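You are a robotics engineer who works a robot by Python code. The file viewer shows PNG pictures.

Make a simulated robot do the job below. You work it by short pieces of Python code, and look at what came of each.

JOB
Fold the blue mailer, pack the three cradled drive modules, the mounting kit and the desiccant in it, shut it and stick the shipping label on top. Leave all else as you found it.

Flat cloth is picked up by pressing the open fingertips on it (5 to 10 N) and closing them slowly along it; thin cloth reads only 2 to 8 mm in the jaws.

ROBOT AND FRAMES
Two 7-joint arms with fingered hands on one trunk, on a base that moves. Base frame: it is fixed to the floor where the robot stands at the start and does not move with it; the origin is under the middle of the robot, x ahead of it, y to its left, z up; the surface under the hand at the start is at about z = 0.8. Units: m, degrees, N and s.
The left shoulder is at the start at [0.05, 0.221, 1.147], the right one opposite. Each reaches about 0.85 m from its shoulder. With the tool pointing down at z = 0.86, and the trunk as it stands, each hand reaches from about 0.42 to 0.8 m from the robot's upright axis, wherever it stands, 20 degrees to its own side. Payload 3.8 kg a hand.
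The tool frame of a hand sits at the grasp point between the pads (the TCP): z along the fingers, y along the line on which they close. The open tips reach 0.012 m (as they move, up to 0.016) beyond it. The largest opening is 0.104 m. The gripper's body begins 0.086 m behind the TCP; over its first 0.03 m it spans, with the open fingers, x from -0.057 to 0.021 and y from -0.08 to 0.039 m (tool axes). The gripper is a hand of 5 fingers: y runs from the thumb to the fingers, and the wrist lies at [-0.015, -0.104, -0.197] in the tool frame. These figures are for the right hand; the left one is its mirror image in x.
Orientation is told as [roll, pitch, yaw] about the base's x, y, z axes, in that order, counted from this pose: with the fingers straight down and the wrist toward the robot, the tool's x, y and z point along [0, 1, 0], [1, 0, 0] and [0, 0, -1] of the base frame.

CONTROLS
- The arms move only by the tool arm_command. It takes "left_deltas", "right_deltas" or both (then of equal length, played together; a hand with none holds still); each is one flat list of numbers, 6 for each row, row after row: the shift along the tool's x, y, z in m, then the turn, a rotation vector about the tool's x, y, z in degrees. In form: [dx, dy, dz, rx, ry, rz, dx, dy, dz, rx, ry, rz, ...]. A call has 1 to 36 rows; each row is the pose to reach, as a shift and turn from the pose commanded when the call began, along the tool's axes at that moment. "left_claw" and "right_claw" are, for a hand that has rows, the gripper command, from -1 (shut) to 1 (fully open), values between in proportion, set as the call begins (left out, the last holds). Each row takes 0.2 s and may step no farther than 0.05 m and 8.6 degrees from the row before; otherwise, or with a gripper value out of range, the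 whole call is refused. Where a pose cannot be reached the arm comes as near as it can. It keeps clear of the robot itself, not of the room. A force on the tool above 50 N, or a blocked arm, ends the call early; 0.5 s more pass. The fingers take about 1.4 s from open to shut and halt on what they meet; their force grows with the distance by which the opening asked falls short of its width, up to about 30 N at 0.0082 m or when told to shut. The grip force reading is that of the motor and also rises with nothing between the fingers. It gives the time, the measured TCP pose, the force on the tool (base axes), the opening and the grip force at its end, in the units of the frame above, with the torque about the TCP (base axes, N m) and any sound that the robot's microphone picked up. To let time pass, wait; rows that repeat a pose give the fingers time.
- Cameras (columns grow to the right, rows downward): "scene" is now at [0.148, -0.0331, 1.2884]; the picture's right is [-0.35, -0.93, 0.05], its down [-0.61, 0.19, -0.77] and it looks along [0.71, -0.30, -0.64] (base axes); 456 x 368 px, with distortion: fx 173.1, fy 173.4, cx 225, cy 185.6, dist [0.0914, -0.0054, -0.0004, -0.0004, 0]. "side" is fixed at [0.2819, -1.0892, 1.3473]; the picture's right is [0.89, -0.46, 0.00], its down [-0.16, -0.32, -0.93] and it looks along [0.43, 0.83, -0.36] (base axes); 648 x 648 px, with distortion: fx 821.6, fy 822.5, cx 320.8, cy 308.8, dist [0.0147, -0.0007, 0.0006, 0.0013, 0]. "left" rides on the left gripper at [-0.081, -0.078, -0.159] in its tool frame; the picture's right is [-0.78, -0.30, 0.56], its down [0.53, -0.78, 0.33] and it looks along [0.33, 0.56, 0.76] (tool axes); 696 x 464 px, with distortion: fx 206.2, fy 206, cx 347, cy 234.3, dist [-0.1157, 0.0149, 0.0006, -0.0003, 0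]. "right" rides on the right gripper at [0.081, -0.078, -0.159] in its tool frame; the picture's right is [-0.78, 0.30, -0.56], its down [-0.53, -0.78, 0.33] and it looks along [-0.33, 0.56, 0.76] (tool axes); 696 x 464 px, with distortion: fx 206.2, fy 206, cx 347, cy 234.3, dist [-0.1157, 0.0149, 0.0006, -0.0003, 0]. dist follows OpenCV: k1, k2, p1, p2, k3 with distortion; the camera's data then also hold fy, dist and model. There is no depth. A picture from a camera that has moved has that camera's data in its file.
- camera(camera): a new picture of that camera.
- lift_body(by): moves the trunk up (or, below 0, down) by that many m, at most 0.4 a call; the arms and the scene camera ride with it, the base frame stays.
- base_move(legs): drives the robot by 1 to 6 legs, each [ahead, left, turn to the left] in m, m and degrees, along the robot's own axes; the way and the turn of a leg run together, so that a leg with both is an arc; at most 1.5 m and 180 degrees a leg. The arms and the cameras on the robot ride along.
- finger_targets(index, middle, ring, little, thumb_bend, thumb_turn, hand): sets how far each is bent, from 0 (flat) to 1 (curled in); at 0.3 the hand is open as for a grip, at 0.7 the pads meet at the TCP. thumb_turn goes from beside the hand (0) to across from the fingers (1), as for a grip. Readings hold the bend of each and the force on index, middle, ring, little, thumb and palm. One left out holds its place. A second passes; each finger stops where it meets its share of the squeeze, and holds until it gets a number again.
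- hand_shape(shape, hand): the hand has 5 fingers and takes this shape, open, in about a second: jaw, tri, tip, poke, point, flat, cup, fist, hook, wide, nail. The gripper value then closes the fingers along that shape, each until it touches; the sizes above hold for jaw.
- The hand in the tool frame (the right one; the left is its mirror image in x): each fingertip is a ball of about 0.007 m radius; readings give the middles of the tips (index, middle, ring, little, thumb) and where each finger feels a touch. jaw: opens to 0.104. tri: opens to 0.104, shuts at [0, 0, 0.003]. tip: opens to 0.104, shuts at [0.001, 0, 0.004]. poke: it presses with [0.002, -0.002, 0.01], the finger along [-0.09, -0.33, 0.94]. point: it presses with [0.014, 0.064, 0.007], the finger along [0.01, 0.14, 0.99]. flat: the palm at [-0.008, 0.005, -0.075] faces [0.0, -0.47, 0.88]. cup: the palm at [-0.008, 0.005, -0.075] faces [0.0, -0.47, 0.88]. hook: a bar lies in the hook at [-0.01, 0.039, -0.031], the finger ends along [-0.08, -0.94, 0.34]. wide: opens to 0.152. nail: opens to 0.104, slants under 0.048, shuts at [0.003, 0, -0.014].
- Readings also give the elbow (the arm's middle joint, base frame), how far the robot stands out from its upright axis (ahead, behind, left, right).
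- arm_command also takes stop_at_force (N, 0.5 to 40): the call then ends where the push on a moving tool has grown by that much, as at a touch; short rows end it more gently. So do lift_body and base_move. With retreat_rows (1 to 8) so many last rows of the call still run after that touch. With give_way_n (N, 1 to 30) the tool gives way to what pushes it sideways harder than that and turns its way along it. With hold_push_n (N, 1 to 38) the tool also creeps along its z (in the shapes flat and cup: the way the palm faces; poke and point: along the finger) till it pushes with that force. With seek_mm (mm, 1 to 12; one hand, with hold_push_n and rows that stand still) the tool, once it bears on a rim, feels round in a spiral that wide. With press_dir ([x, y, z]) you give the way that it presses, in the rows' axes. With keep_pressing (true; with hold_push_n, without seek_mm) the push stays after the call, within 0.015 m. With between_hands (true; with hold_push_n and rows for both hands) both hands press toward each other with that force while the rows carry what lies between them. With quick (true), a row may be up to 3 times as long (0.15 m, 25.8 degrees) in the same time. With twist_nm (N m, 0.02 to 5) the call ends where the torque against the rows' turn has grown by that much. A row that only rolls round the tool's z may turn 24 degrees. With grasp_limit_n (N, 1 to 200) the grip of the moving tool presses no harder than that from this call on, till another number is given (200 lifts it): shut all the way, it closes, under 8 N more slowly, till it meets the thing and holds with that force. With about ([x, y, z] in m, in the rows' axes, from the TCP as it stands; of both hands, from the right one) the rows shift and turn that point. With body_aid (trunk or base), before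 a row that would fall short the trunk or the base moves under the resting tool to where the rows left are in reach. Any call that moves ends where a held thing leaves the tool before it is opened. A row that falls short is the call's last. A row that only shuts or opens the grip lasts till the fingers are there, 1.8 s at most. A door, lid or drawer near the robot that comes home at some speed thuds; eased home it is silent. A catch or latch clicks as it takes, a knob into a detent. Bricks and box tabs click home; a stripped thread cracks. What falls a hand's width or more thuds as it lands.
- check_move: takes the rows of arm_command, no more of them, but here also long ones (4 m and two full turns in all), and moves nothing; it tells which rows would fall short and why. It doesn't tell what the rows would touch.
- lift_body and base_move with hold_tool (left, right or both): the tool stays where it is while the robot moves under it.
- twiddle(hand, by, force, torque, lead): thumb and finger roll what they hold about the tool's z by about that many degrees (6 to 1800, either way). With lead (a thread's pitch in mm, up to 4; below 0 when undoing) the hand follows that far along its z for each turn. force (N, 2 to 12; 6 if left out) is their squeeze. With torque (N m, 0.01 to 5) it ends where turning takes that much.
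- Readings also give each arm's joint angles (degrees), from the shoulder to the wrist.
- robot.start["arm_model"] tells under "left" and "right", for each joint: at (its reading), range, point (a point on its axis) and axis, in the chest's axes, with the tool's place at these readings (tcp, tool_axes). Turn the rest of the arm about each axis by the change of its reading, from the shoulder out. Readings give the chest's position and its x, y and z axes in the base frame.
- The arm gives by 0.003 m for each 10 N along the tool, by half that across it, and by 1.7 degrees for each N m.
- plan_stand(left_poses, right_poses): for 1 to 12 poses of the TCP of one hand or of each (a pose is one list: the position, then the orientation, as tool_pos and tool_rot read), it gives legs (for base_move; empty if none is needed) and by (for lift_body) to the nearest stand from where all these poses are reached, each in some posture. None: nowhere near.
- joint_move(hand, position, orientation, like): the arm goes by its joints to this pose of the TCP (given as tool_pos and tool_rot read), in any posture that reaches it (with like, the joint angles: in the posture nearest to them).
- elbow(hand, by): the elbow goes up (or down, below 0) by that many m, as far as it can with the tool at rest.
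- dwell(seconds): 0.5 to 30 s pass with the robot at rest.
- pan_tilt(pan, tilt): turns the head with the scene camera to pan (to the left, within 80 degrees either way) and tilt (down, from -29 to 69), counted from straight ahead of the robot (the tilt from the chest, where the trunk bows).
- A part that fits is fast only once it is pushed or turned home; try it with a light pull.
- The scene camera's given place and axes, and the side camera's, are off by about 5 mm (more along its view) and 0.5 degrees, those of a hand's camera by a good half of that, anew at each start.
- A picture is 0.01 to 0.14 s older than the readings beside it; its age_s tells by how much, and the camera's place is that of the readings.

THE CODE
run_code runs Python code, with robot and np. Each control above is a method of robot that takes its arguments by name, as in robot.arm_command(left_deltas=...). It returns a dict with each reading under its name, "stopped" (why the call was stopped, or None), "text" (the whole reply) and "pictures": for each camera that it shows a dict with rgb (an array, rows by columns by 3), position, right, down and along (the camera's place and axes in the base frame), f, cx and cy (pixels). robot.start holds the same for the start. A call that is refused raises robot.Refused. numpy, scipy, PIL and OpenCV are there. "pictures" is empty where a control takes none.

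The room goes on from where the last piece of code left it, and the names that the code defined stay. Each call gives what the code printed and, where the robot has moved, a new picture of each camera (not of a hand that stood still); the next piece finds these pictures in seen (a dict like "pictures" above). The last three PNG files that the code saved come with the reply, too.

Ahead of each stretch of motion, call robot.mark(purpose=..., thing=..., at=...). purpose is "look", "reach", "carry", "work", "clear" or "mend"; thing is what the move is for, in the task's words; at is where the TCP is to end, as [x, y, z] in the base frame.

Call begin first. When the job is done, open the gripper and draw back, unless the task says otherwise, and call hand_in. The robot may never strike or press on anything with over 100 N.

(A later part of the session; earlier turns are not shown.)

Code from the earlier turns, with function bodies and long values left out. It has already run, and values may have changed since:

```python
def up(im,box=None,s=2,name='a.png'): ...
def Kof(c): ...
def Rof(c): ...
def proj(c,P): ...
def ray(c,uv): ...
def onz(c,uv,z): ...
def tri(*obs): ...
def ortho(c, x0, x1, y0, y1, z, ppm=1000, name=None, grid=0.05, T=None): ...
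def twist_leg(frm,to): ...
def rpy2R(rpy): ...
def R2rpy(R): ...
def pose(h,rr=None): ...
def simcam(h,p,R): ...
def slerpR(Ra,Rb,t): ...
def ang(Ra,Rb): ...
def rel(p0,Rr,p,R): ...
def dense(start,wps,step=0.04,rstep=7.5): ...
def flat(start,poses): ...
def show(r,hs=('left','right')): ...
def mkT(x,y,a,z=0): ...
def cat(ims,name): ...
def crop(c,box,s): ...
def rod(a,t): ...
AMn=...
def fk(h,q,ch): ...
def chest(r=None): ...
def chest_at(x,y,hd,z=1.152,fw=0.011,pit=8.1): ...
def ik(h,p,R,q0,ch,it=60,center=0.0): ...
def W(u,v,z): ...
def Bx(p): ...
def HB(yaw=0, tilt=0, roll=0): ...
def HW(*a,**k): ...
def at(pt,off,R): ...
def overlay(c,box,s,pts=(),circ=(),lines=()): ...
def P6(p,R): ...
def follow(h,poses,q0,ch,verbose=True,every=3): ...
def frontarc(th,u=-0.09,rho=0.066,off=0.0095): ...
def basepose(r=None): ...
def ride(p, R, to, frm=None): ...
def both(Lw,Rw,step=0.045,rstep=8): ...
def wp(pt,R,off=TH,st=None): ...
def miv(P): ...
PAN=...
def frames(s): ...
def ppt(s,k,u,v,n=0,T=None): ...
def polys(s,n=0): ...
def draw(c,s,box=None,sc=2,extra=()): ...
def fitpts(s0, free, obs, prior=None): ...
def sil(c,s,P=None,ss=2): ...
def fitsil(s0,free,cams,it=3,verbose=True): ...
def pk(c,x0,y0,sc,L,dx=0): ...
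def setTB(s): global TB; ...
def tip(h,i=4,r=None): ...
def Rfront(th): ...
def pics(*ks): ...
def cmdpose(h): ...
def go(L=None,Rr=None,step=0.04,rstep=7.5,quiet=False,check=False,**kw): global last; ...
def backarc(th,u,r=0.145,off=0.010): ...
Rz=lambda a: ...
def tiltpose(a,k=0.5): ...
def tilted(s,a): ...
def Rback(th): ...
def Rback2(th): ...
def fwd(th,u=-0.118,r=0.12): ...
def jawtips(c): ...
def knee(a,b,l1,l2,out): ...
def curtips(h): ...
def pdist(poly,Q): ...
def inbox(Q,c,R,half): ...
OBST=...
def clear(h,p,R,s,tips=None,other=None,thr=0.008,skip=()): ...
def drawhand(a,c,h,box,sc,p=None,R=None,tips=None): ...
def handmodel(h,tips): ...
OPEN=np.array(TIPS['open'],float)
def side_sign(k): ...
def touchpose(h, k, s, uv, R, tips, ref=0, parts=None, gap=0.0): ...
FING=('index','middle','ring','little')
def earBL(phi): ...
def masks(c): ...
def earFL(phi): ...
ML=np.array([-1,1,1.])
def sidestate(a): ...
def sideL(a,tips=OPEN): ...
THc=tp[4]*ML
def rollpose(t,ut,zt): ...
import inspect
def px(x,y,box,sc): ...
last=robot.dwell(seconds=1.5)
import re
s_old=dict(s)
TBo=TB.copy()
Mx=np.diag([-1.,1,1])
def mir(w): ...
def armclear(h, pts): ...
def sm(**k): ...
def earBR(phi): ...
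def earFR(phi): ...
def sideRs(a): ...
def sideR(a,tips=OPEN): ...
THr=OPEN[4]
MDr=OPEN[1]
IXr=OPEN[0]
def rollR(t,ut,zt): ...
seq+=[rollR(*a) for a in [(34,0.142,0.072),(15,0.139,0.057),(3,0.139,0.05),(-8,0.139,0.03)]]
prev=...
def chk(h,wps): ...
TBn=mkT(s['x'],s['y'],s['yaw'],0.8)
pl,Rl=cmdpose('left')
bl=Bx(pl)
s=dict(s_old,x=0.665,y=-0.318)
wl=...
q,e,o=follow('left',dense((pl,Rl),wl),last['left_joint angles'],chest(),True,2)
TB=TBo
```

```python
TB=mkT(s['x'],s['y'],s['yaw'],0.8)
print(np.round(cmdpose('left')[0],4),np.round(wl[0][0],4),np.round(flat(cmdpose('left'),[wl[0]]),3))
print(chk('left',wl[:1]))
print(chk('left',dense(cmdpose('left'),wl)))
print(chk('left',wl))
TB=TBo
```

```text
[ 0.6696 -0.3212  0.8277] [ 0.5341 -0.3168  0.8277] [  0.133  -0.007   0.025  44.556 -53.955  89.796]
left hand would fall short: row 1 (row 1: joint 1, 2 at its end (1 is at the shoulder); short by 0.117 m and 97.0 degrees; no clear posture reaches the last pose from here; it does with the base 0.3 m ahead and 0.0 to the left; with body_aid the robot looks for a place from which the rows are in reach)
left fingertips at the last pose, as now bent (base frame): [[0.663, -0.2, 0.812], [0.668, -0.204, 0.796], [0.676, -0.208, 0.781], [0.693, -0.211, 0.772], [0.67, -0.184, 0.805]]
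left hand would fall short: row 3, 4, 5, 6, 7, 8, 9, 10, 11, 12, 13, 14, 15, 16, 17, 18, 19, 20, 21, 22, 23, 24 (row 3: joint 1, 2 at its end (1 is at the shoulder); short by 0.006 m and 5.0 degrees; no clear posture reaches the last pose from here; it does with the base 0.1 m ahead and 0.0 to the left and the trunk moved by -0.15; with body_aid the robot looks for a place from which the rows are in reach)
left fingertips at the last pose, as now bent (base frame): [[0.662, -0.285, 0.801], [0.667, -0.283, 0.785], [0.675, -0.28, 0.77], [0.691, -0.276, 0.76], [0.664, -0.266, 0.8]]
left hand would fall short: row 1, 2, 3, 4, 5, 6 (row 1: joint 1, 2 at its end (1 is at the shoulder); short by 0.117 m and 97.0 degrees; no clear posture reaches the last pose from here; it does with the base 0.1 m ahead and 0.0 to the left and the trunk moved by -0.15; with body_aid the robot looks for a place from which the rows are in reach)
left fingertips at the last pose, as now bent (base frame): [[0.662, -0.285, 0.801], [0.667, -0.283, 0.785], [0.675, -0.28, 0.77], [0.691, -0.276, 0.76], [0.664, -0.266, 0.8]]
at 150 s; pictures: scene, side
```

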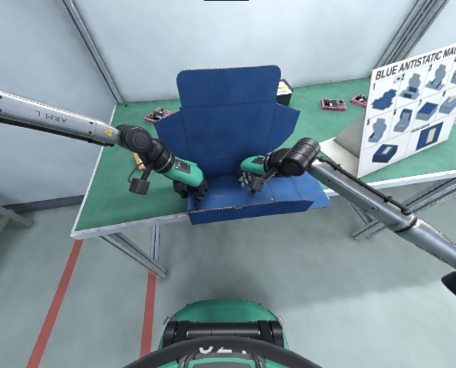

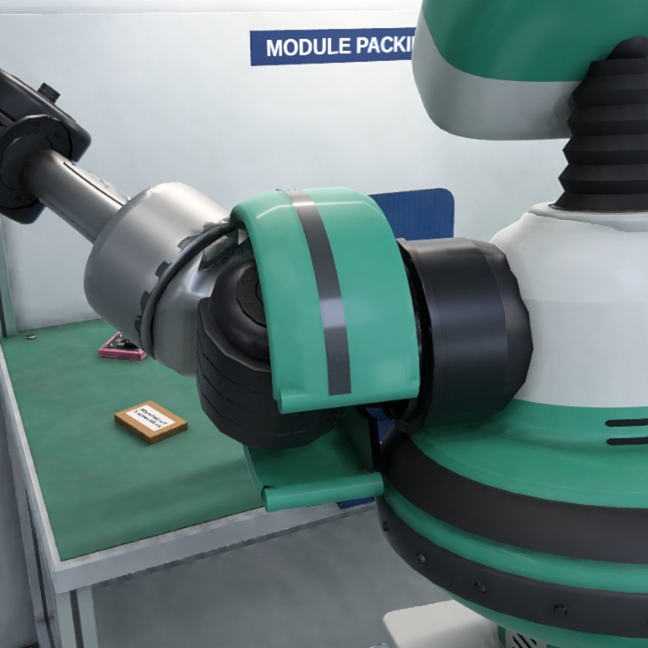

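```python
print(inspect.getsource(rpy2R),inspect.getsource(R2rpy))
R0=np.array([[0.,1,0],[1,0,0],[0,0,-1]])
print(np.round(cmdpose('left')[1]-Rl,4))
# names that helpers rely on
import types
used=set()
for k,v in list(globals().items()):
    if isinstance(v,types.FunctionType) and v.__code__.co_filename.startswith('code'):
        def names(c):
            o=set(c.co_names)
            for x in c.co_consts:
                if isinstance(x,types.CodeType): o|=names(x)
            return o
        used|={n for n in names(v.__code__) if n in globals() and not callable(globals()[n]) and not isinstance(globals()[n],types.ModuleType)}
print(sorted(used))
for xn in (0.64,0.665):
  s=dict(s_old,x=xn,y=-0.3225+(0.8005-xn)*0.0332);setTB(s)
  for yw,tl in ((10,70),(16,68),(22,66),(16,62)):
    Ru=HW(yw,tl)
    sq=[wp(W(0.235,0.105,0.045),HW(84),IXr),earBR(60),wp(W(0.25,-0.118,0.03),HW(58,42),THr),earFR(129),wp(W(0.22,-0.075,0.03),HW(52,46),THr),wp(W(0.23,-0.095,0.07),HW(35,56),MDr),wp(W(0.25,-0.105,0.012),Ru,MDr),wp(W(0.252,-0.097,-0.022),Ru,MDr),wp(W(0.252,-0.066,-0.022),Ru,MDr),sideR(33),sideR(112)]
    print(xn,yw,tl,chk('right',sq).split('\n')[0][:150])
s=dict(s_old,x=0.665,y=-0.318);setTB(s)
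print(chk('left',wl))
TB=TBo
```

```text
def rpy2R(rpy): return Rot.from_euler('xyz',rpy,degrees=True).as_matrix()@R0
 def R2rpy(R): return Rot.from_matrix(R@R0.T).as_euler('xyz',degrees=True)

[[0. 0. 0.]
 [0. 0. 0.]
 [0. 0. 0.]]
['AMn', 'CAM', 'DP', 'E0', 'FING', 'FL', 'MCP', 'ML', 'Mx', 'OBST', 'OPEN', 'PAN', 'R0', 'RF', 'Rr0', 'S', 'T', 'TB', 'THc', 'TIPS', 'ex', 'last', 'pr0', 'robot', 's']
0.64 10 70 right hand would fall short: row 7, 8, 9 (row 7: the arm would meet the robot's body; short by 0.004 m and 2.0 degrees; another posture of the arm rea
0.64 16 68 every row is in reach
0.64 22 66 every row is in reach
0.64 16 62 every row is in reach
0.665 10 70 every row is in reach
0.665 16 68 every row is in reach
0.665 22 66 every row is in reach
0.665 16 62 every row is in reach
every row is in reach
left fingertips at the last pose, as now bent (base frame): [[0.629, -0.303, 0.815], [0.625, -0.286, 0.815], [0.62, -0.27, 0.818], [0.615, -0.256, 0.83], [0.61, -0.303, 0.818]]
at 150 s; pictures: scene, side
```

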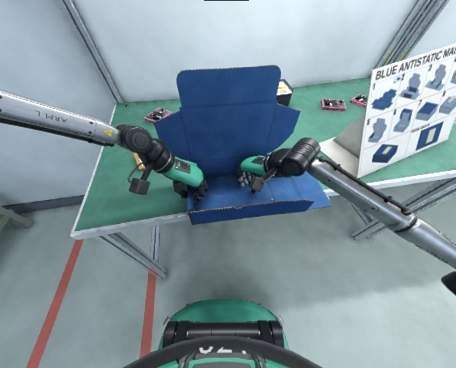

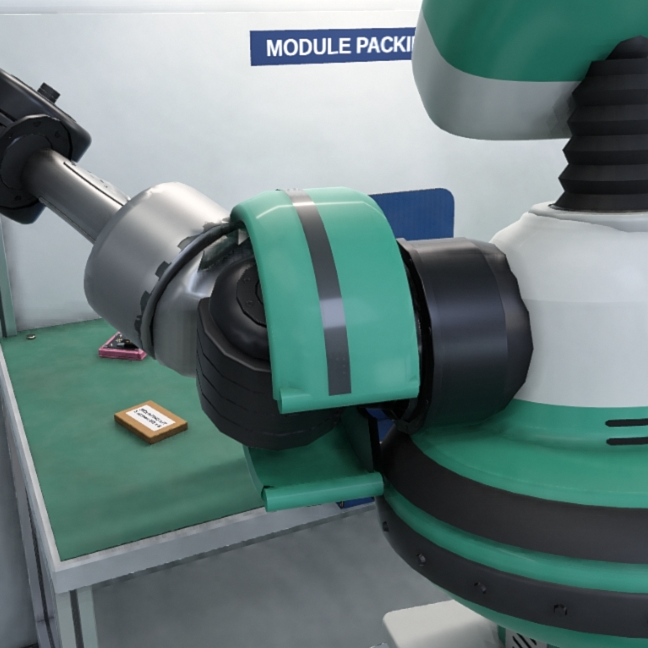

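```python
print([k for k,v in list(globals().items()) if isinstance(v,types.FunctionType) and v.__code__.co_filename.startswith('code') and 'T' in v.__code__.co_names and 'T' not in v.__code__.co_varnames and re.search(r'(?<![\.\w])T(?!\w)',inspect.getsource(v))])
TB=TBo
dvec=np.array([0.655-0.8005,0.0048,0])
fr=[0,0.06,0.22,0.44,0.66,0.84,0.96,1.0]
pl,Rl=cmdpose('left');wl=[(pl+dvec*f,Rl) for f in fr]
br=Bx(pose('right')[0]);print(br)
wr=[]
for i,f in enumerate(fr):
    g=i/7
    p=W(br[0]+0.002+0.075*g**1.3,0.008+0.012*g,0.034+0.014*min(1,2*g));R=HW(38+42*g)
    wr.append((p,R))
    print(i,clear('right',p,R,dict(s_old,x=s_old['x']+dvec[0]*f,y=s_old['y']+dvec[1]*f),other=(*wl[i],curtips('left'))))
robot.mark(purpose='carry',thing='blue mailer, away from the card',at=[float(x) for x in wl[-1][0]])
r=go(L=wl,Rr=wr,step=0.049,rstep=8.5)
pp=pics('scene','left','right')
s=fitsil(dict(s_old,x=0.654,y=-0.3177),['x','y','yaw','B','lid'],pp)
draw(pp[0],s,(60,50,350,240),4).save('a.png');draw(pp[1],s).save('b.png');draw(pp[2],s).save('c.png')
```

```text
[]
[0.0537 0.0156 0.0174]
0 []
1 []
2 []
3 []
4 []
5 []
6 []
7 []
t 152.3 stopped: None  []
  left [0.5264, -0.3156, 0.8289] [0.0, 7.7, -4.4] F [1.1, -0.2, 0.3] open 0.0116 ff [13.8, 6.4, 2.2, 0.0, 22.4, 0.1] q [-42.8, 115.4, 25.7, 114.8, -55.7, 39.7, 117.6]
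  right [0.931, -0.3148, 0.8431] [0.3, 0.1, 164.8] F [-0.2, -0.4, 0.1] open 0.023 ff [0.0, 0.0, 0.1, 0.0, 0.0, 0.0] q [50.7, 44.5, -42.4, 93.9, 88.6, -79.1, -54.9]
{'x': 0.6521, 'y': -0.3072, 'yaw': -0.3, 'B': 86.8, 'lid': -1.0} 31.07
at 152 s; pictures: scene, right, left, side, a.png, b.png, c.png
```

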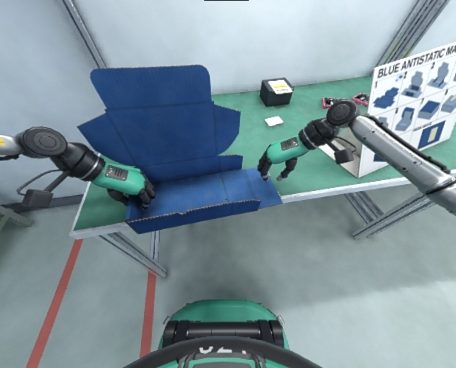

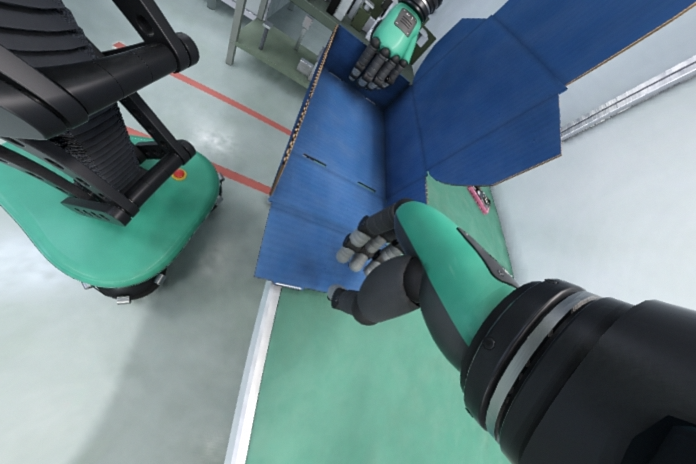

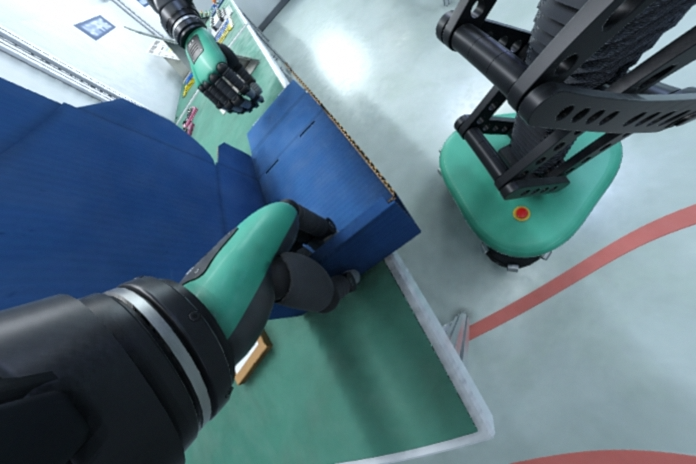

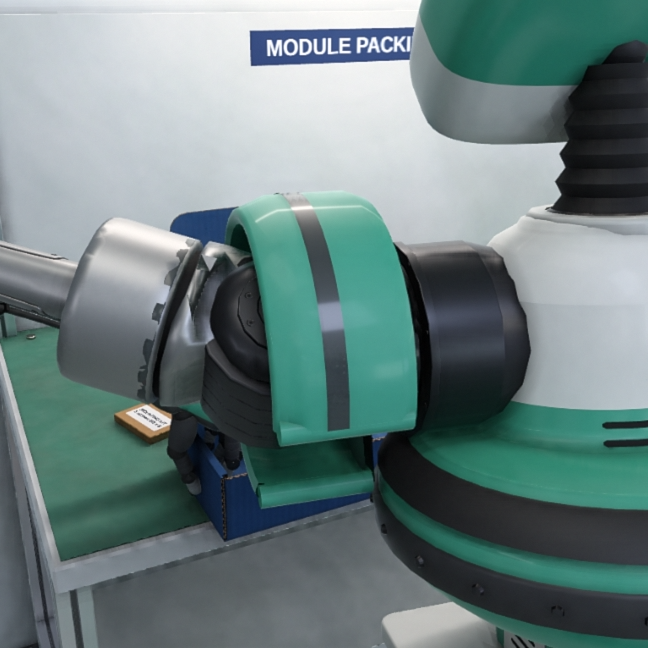

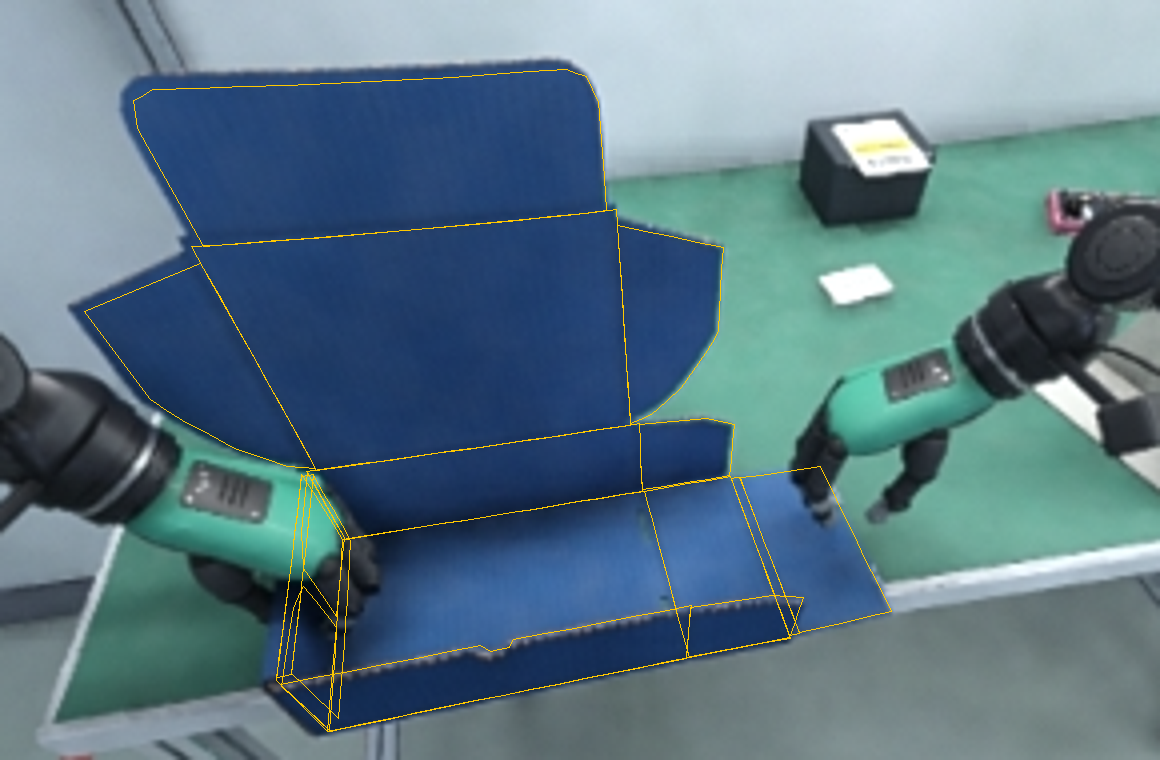

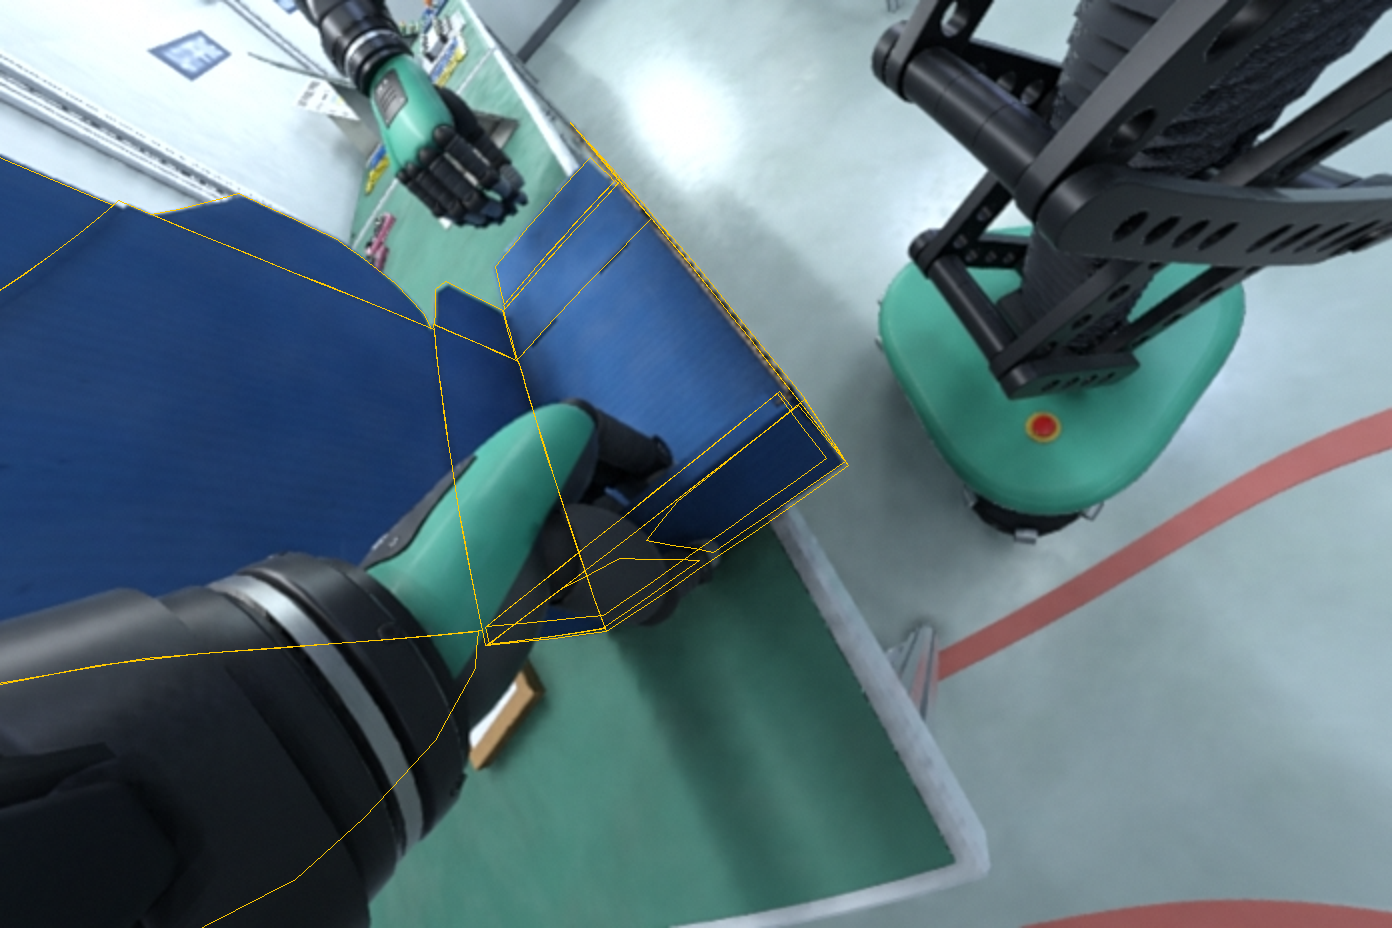

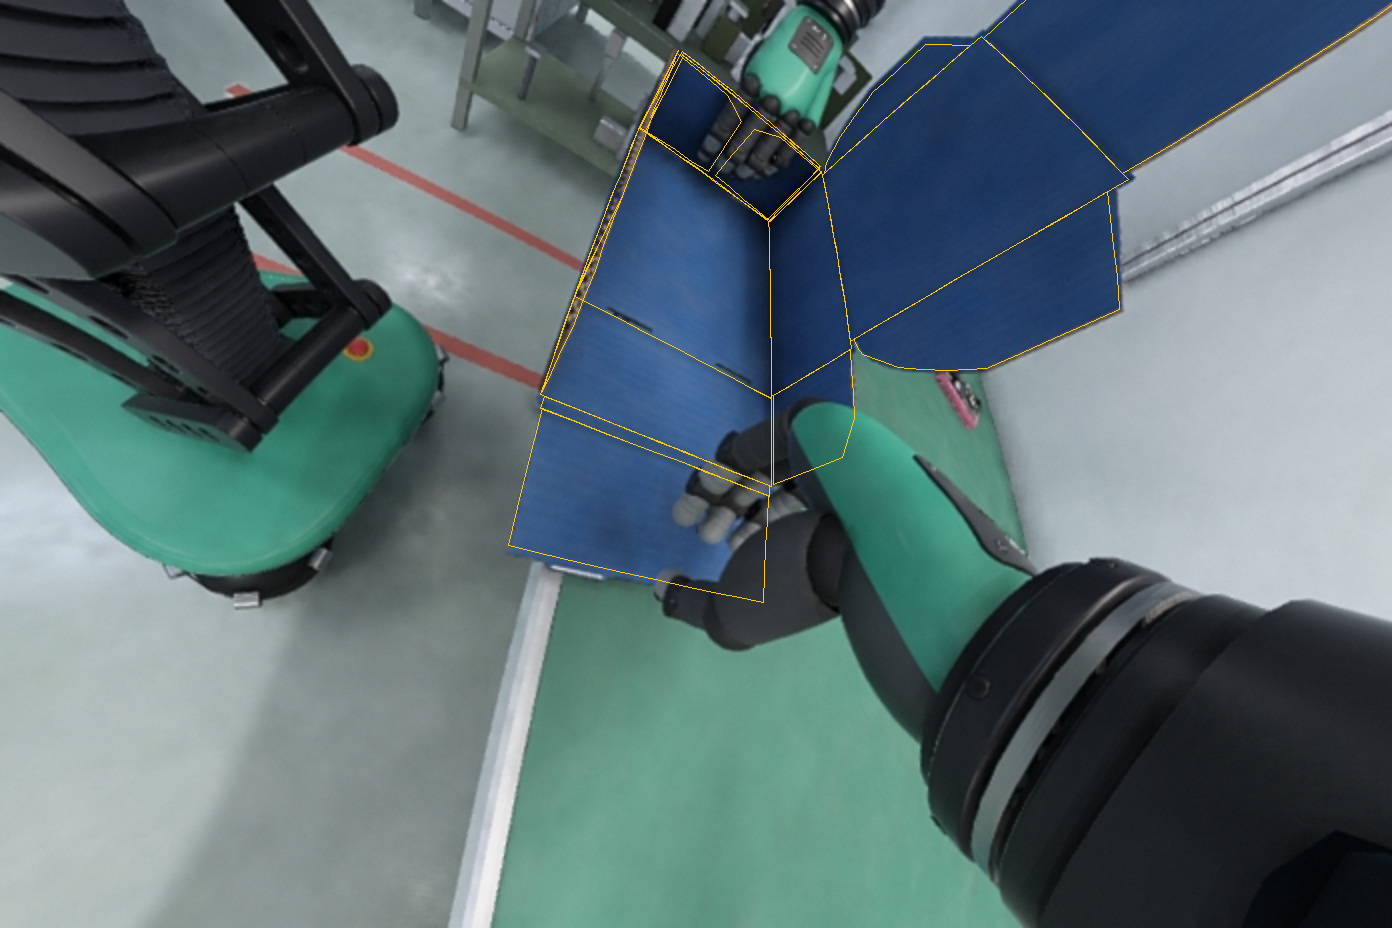

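```python
setTB(s)
pl,Rl=cmdpose('left')
wl=[(pl+np.array([0,-0.003,0])*a/-7,Rz(a)@Rl) for a in (-2,-5,-7)]
br=Bx(pose('right')[0]);print(br)
wr=[(W(0.292,0.03,0.048),HW(78))]
robot.mark(purpose='carry',thing='blue mailer, right panel over the bench edge',at=[float(x) for x in wl[-1][0]])
r=go(L=wl,Rr=[wr[0]+(0.018,)],right_claw=1)
pp=pics('scene','left','right')
s=fitsil(dict(s,y=s['y']-0.015,yaw=-6),['x','y','yaw','B','lid'],pp)
draw(pp[0],s,(60,50,350,240),4).save('a.png');draw(pp[2],s).save('c.png')
```

```text
[ 0.2789 -0.0061  0.0431]
t 153.5 stopped: None  []
  left [0.5244, -0.3193, 0.8295] [-0.1, 7.9, -11.2] F [0.2, 0.6, 0.2] open 0.0117 ff [15.9, 5.8, 0.6, 0.1, 22.3, 0.0] q [-44.5, 116.0, 27.9, 113.5, -53.5, 43.5, 110.4]
  right [0.9432, -0.278, 0.8472] [0.0, 0.0, 167.7] F [1.0, 0.6, 0.8] open 0.0962 ff [0.0, 0.0, 0.1, 0.1, 0.1, 0.1] q [56.7, 38.7, -43.3, 82.0, 88.9, -83.2, -62.2]
{'x': 0.6536, 'y': -0.3132, 'yaw': -1.2, 'B': 87.1, 'lid': -1.4} 33.83
at 154 s; pictures: scene, right, left, side, a.png, c.png
```

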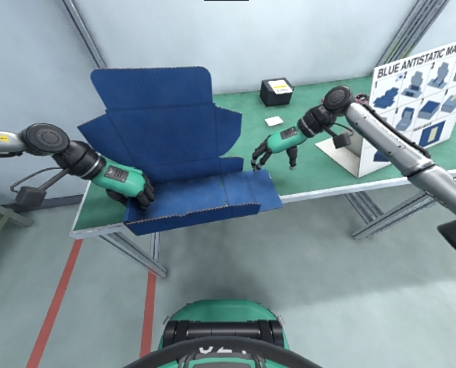

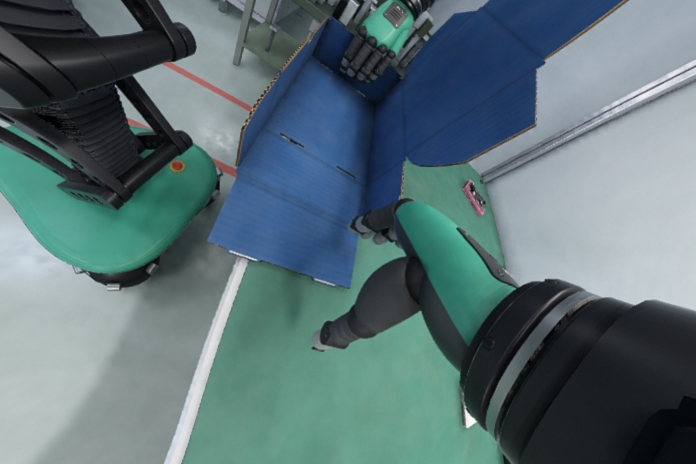

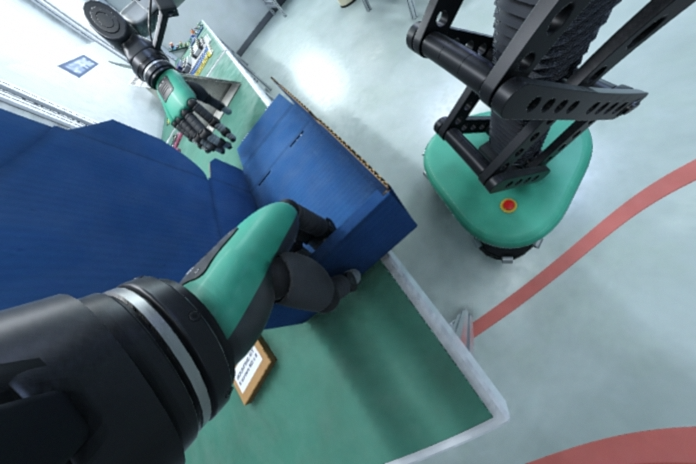

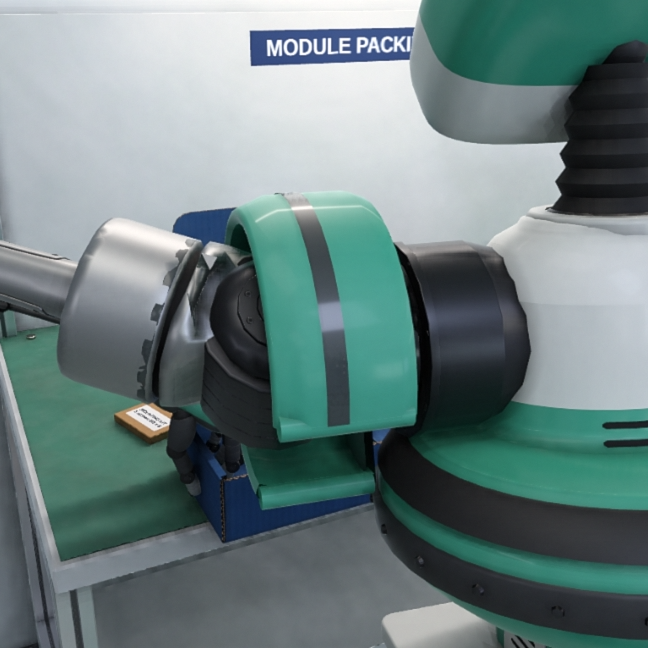

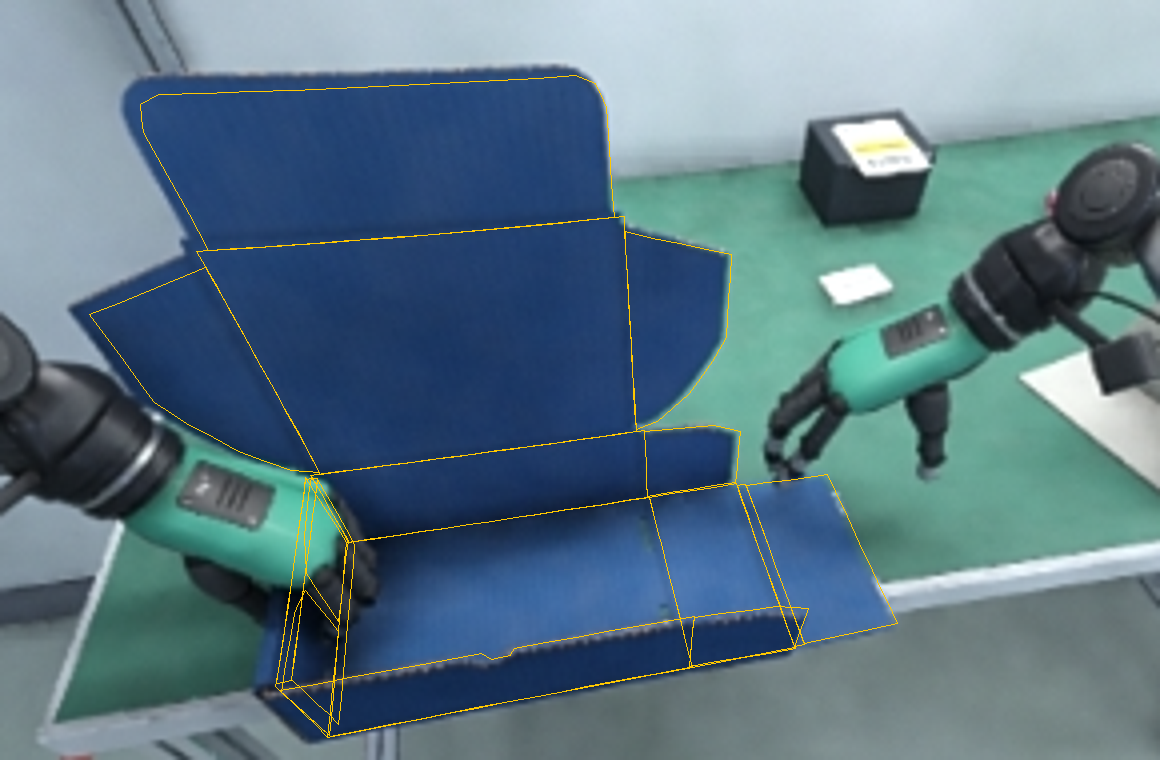

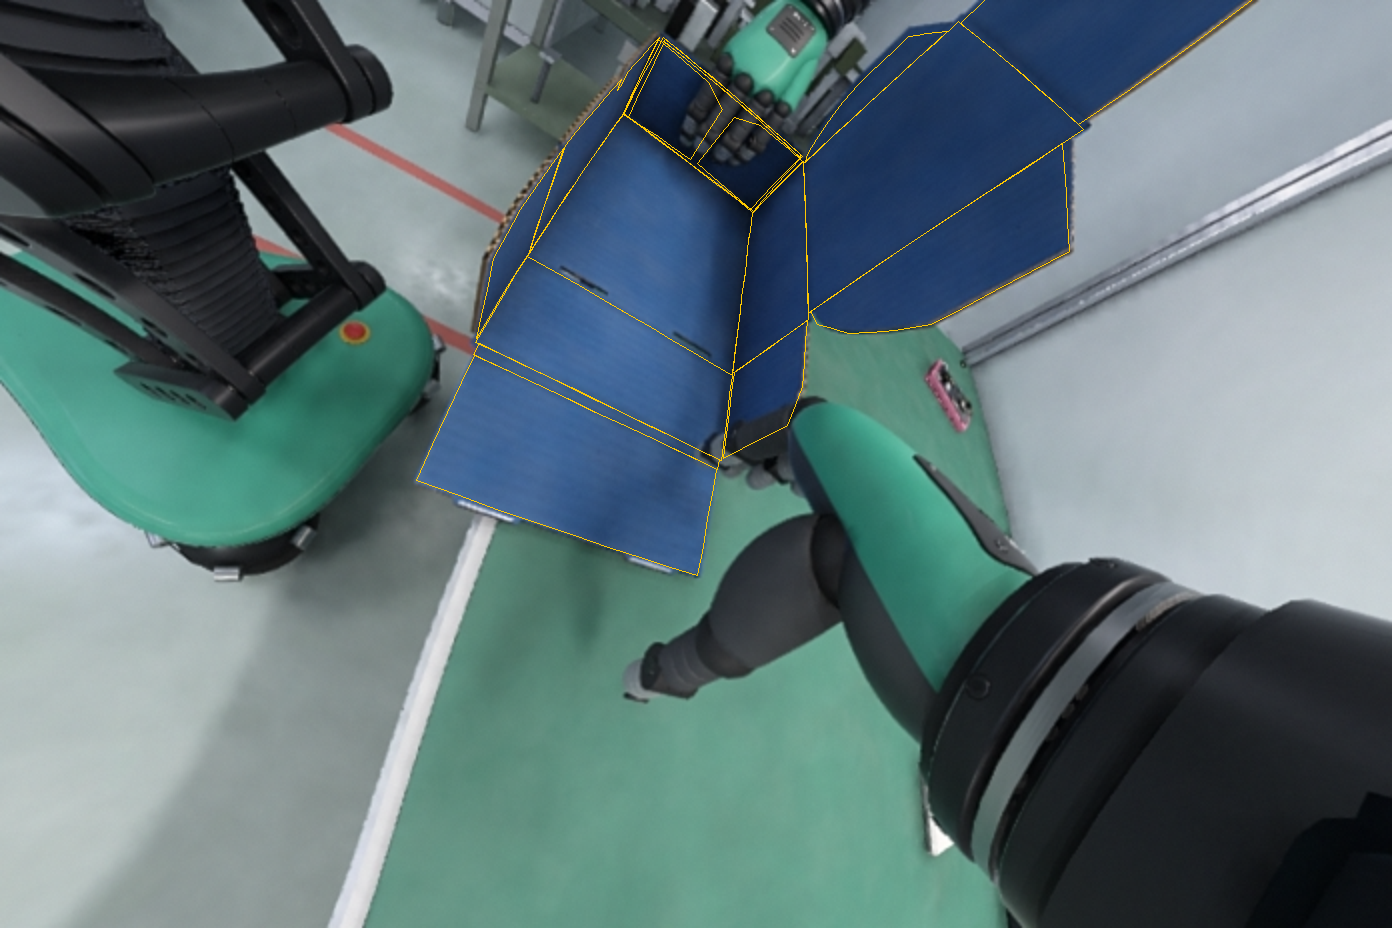

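```python
setTB(s)
pl,Rl=pose('left');bl=Bx(pl);print(bl, Bx(tip('left',1)),Bx(tip('left',4)))
wl=[(W(-0.126,-0.006,0.034),HW(-96,-7)),(W(-0.124,-0.008,0.07),HW(-90,-4)),(W(-0.12,-0.008,0.108),HW(-84,2)),(W(-0.07,0.0,0.108),HW(-74,4)),(W(-0.052,0.006,0.055),HW(-72,0)),(W(-0.052,0.008,0.024),HW(-72))]
p0_,R0_=earBR(0);vv=TB[:3,1]
wr=[wp(W(0.23,0.075,0.045),HW(77),IXr),wp(W(0.224,0.104,0.045),HW(78),IXr),wp(W(0.192,0.106,0.041),HW(82),IXr,0.02),(p0_,R0_,0.008),(p0_-vv*0.02,R0_,0.007)]
dl=dense(pose('left'),wl);dr=dense(pose('right'),wr);print(len(dl),len(dr))
q,e,o=follow('right',dr,last['right_joint angles'],chest(),False)
for (p,R),oo in zip(dr,o): print(Bx(p+R@IXr),clear('right',p,R,s,OPEN),armclear('right',oo[1])[1:])
for p,R in dl: print(Bx(p),clear('left',p,R,s,jawtips(-0.5)))
```

```text
[-0.1291 -0.0088  0.0295] [-0.1159 -0.0015  0.0259] [-0.135  -0.0105  0.0294]
9 8
[0.23  0.075 0.045] [] [('fore', 0.106, 0.184), ('wrist', 0.076, 0.17)]
[0.224 0.104 0.045] [] [('fore', 0.103, 0.186), ('wrist', 0.073, 0.17)]
[0.208 0.105 0.043] [] [('fore', 0.117, 0.185), ('wrist', 0.087, 0.168)]
[0.192 0.106 0.041] [] [('fore', 0.132, 0.183), ('wrist', 0.102, 0.166)]
[0.189  0.0975 0.0409] [('eBR', 'index', 0)] [('fore', 0.135, 0.183), ('wrist', 0.105, 0.166)]
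[0.189  0.0908 0.0409] [('eBR', 'index', -7)] [('fore', 0.136, 0.182), ('wrist', 0.106, 0.166)]
[0.189  0.0842 0.0409] [('eBR', 'index', -7)] [('fore', 0.137, 0.181), ('wrist', 0.107, 0.166)]
[0.189  0.0775 0.0409] [('eBR', 'middle', -2)] [('fore', 0.139, 0.18), ('wrist', 0.109, 0.166)]
[-0.126 -0.006  0.034] [('iL', 'index', 3)]
[-0.124 -0.008  0.07 ] [('iL', 'index', 6)]
[-0.122 -0.008  0.089] [('sL', 'thumb', 7), ('pL', 'thumb', 7)]
[-0.12  -0.008  0.108] []
[-0.095 -0.004  0.108] []
[-0.07  -0.     0.108] []
[-0.061   0.003   0.0815] []
[-0.052  0.006  0.055] []
[-0.052  0.008  0.024] []
at 154 s; pictures: none, as the robot has not moved
```

```python
wl=[(W(-0.127,-0.007,0.030),HW(-98,-7))]+wl
wr=[wp(W(0.232,0.06,0.045),HW(77),IXr)]+wr
robot.mark(purpose='reach',thing='back right ear of the blue mailer',at=[float(x) for x in wr[-1][0]])
r=go(L=wl,Rr=wr,left_claw=-0.5)
pp=pics('scene','left','right')
s=fitsil(dict(s,y=s['y']-0.008,yaw=-5),['x','y','yaw','B','lid','eBR'],pp)
draw(pp[1],s).save('a.png');draw(pp[2],s).save('c.png')
```

```text
t 156.2 stopped: None  []
  left [0.6006, -0.3022, 0.8225] [0.0, 0.0, 16.5] F [-0.5, -0.1, 0.5] open 0.0286 ff [0.0, 0.1, 0.0, 0.0, 0.0, 0.1] q [-46.7, 125.4, 25.7, 118.2, -64.7, 15.7, 150.7]
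  right [0.9063, -0.241, 0.8446] [0.2, 0.1, 172.8] F [-0.5, 0.3, -0.3] open 0.1036 ff [0.2, 0.1, 0.0, 0.1, 0.1, 0.0] q [63.5, 28.0, -47.6, 69.4, 87.0, -84.9, -67.2]
{'x': 0.6536, 'y': -0.3182, 'yaw': -4.7, 'B': 87.1, 'lid': -1.4, 'eBR': 4.1} 31.59
at 156 s; pictures: scene, right, left, side, a.png, c.png
```

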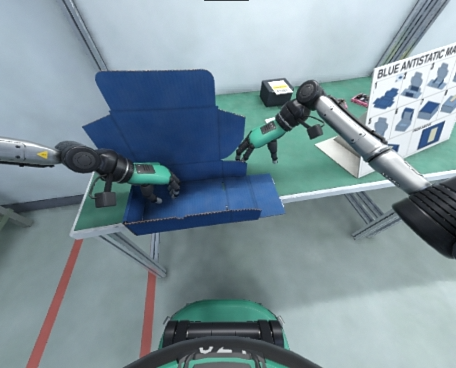

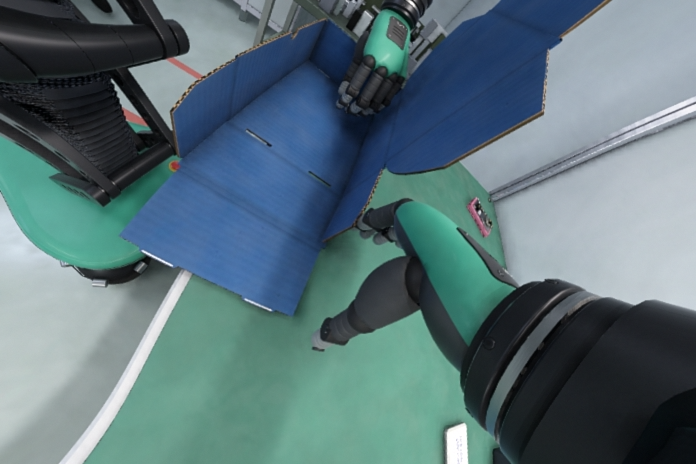

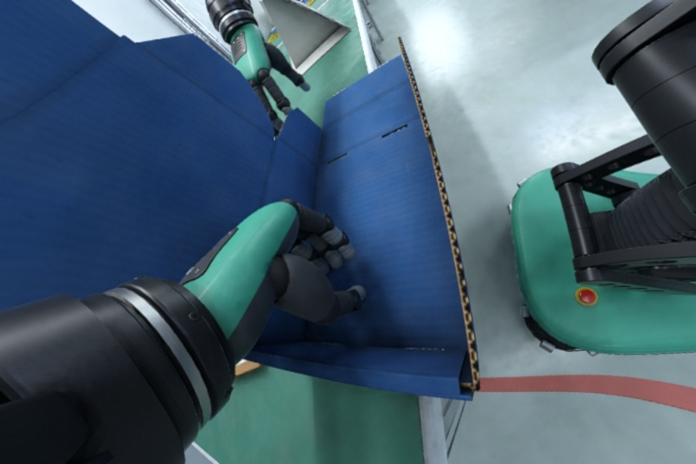

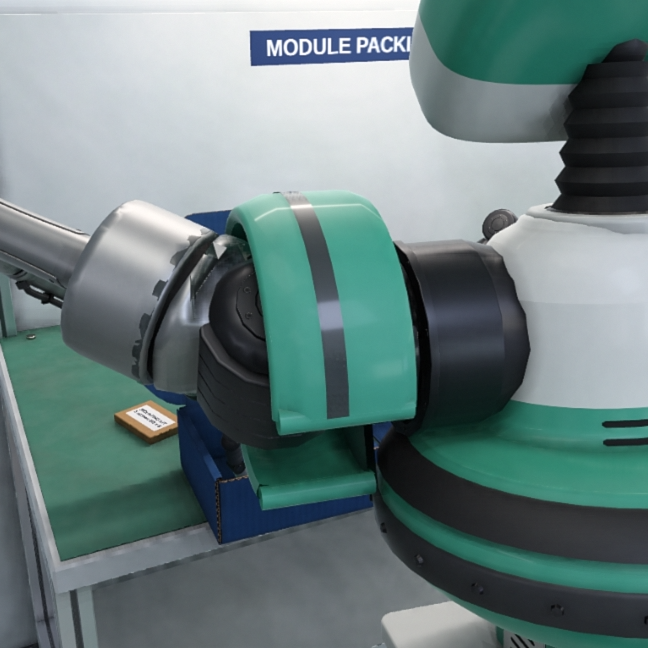

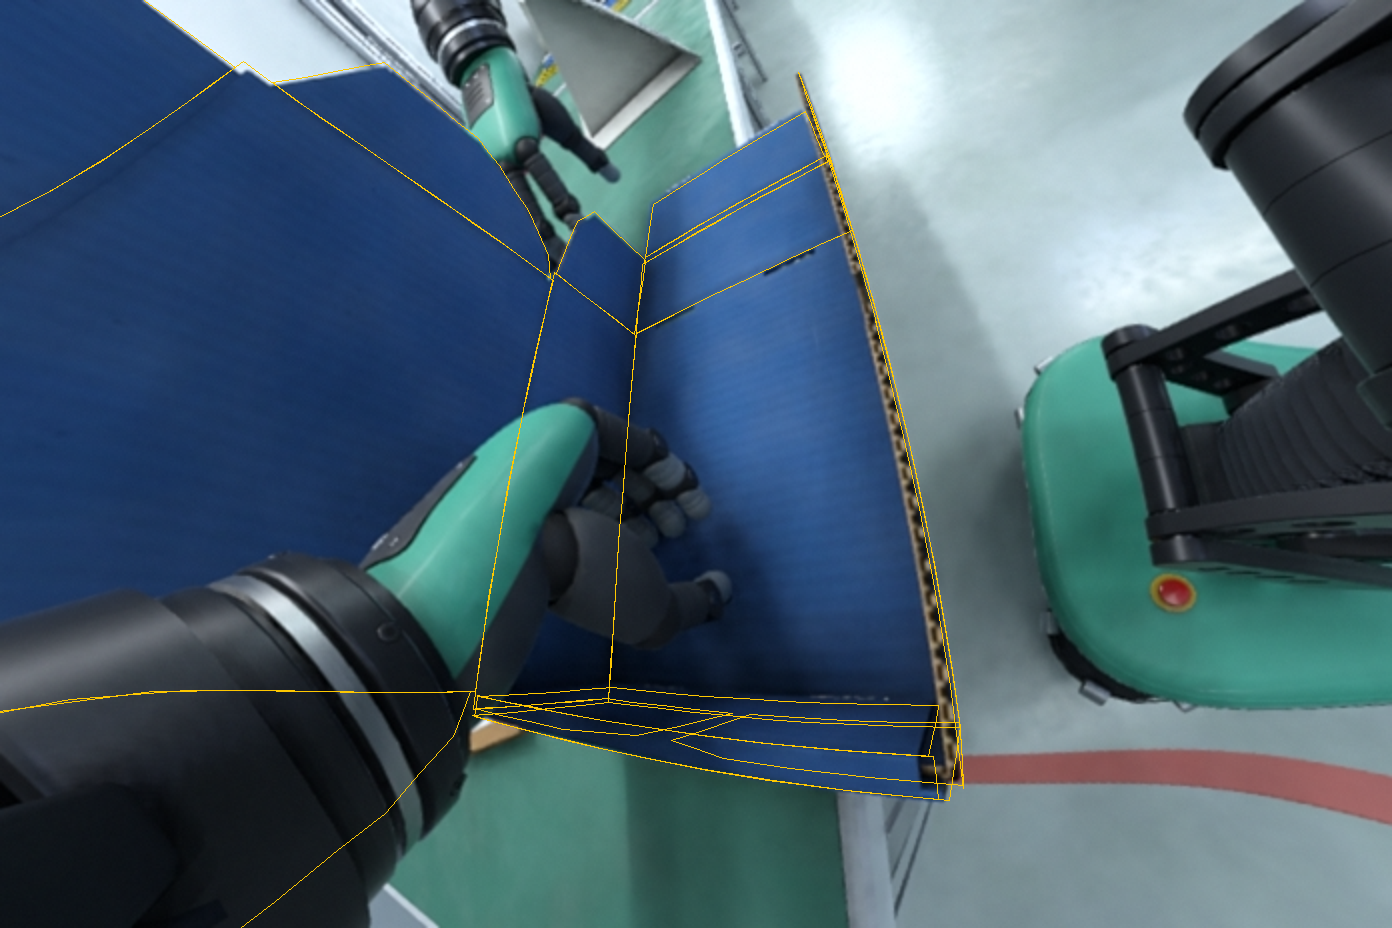

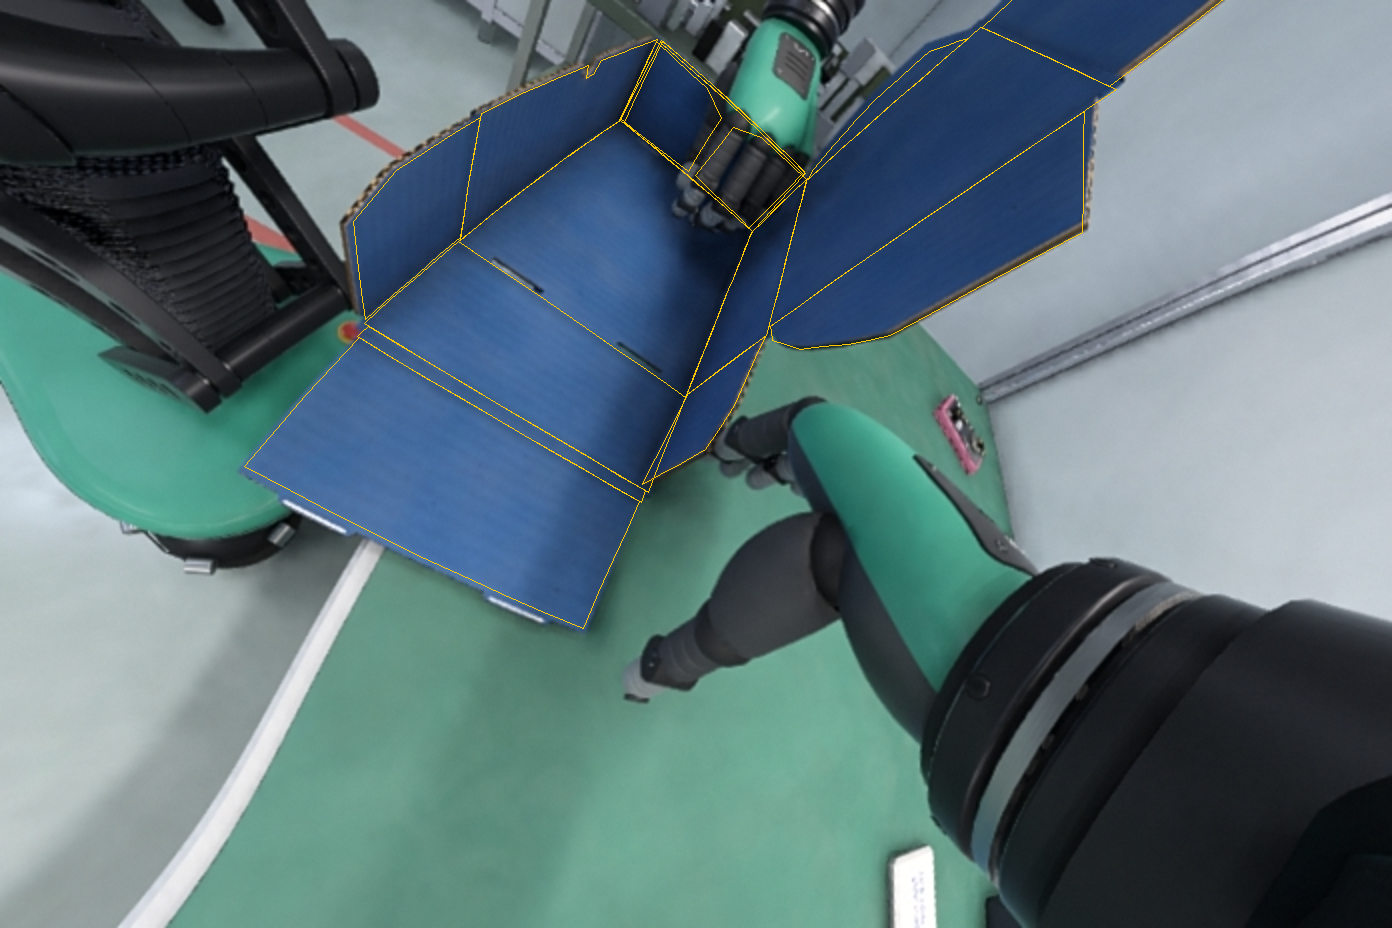

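```python
s['eBR']=0;setTB(s)
robot.mark(purpose='work',thing='back right ear of the blue mailer',at=[float(x) for x in earBR(126)[0]])
r=go(L=[(W(-0.052,0.012,0.0165),HW(-70),0.005)],quiet=True)
last=robot.arm_command(left_deltas=[0]*12,hold_push_n=18,keep_pressing=True);show(last,['left'])
w=[earBR(x)+(0.025,) for x in (18,38,58,78,98,114,127)]
for x,ww in zip((18,38,58,78,98,114,127),w): print(x,clear('right',*ww[:2],dict(s,eBR=x),OPEN))
r=go(Rr=w);show(r,['left'])
pp=pics('scene','left','right')
s2=fitsil(dict(s,eBR=127),['x','y','yaw','B','lid'],pp)
draw(pp[1],s2).save('a.png');draw(pp[2],s2).save('c.png')
```

```text
t 157.9 stopped: None  []
  left [0.6044, -0.3033, 0.8139] [0.0, 0.4, 15.5] F [-3.1, -3.0, 18.7] open 0.0295 ff [7.0, 0.5, 0.1, 0.0, 11.1, 0.0] q [-49.5, 126.7, 27.1, 116.8, -63.9, 15.0, 149.1]
18 [('eBR', 'index', 0)]
38 [('eBR', 'index', 0)]
58 [('eBR', 'index', 0)]
78 [('eBR', 'index', 0)]
98 [('eBR', 'index', 0)]
114 [('eBR', 'middle', 0)]
127 [('eBR', 'middle', 0)]
t 158.7 stopped: stopped in row 2 (left hand): the held thing left the tool; the commanded pose is now the measured one  []
  right [0.9059, -0.2449, 0.8448] [0.1, 0.2, 172.4] F [-0.5, 1.7, -0.2] open 0.1036 ff [0.4, 0.0, 0.0, 0.0, 0.0, 0.0] q [62.9, 28.5, -47.3, 70.4, 86.9, -84.7, -66.6]
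t 158.7 stopped: stopped in row 2 (left hand): the held thing left the tool; the commanded pose is now the measured one  []
  left [0.6084, -0.302, 0.8143] [0.1, -0.9, 15.6] F [0.6, -0.9, 22.6] open 0.0243 ff [13.1, 2.0, 0.1, 0.0, 7.3, 0.0] q [-50.4, 125.8, 27.9, 116.8, -63.6, 14.4, 148.0]
{'x': 0.6532, 'y': -0.3182, 'yaw': -4.7, 'B': 87.1, 'lid': -1.4} 44.26
at 159 s; pictures: scene, right, left, side, a.png, c.png
```

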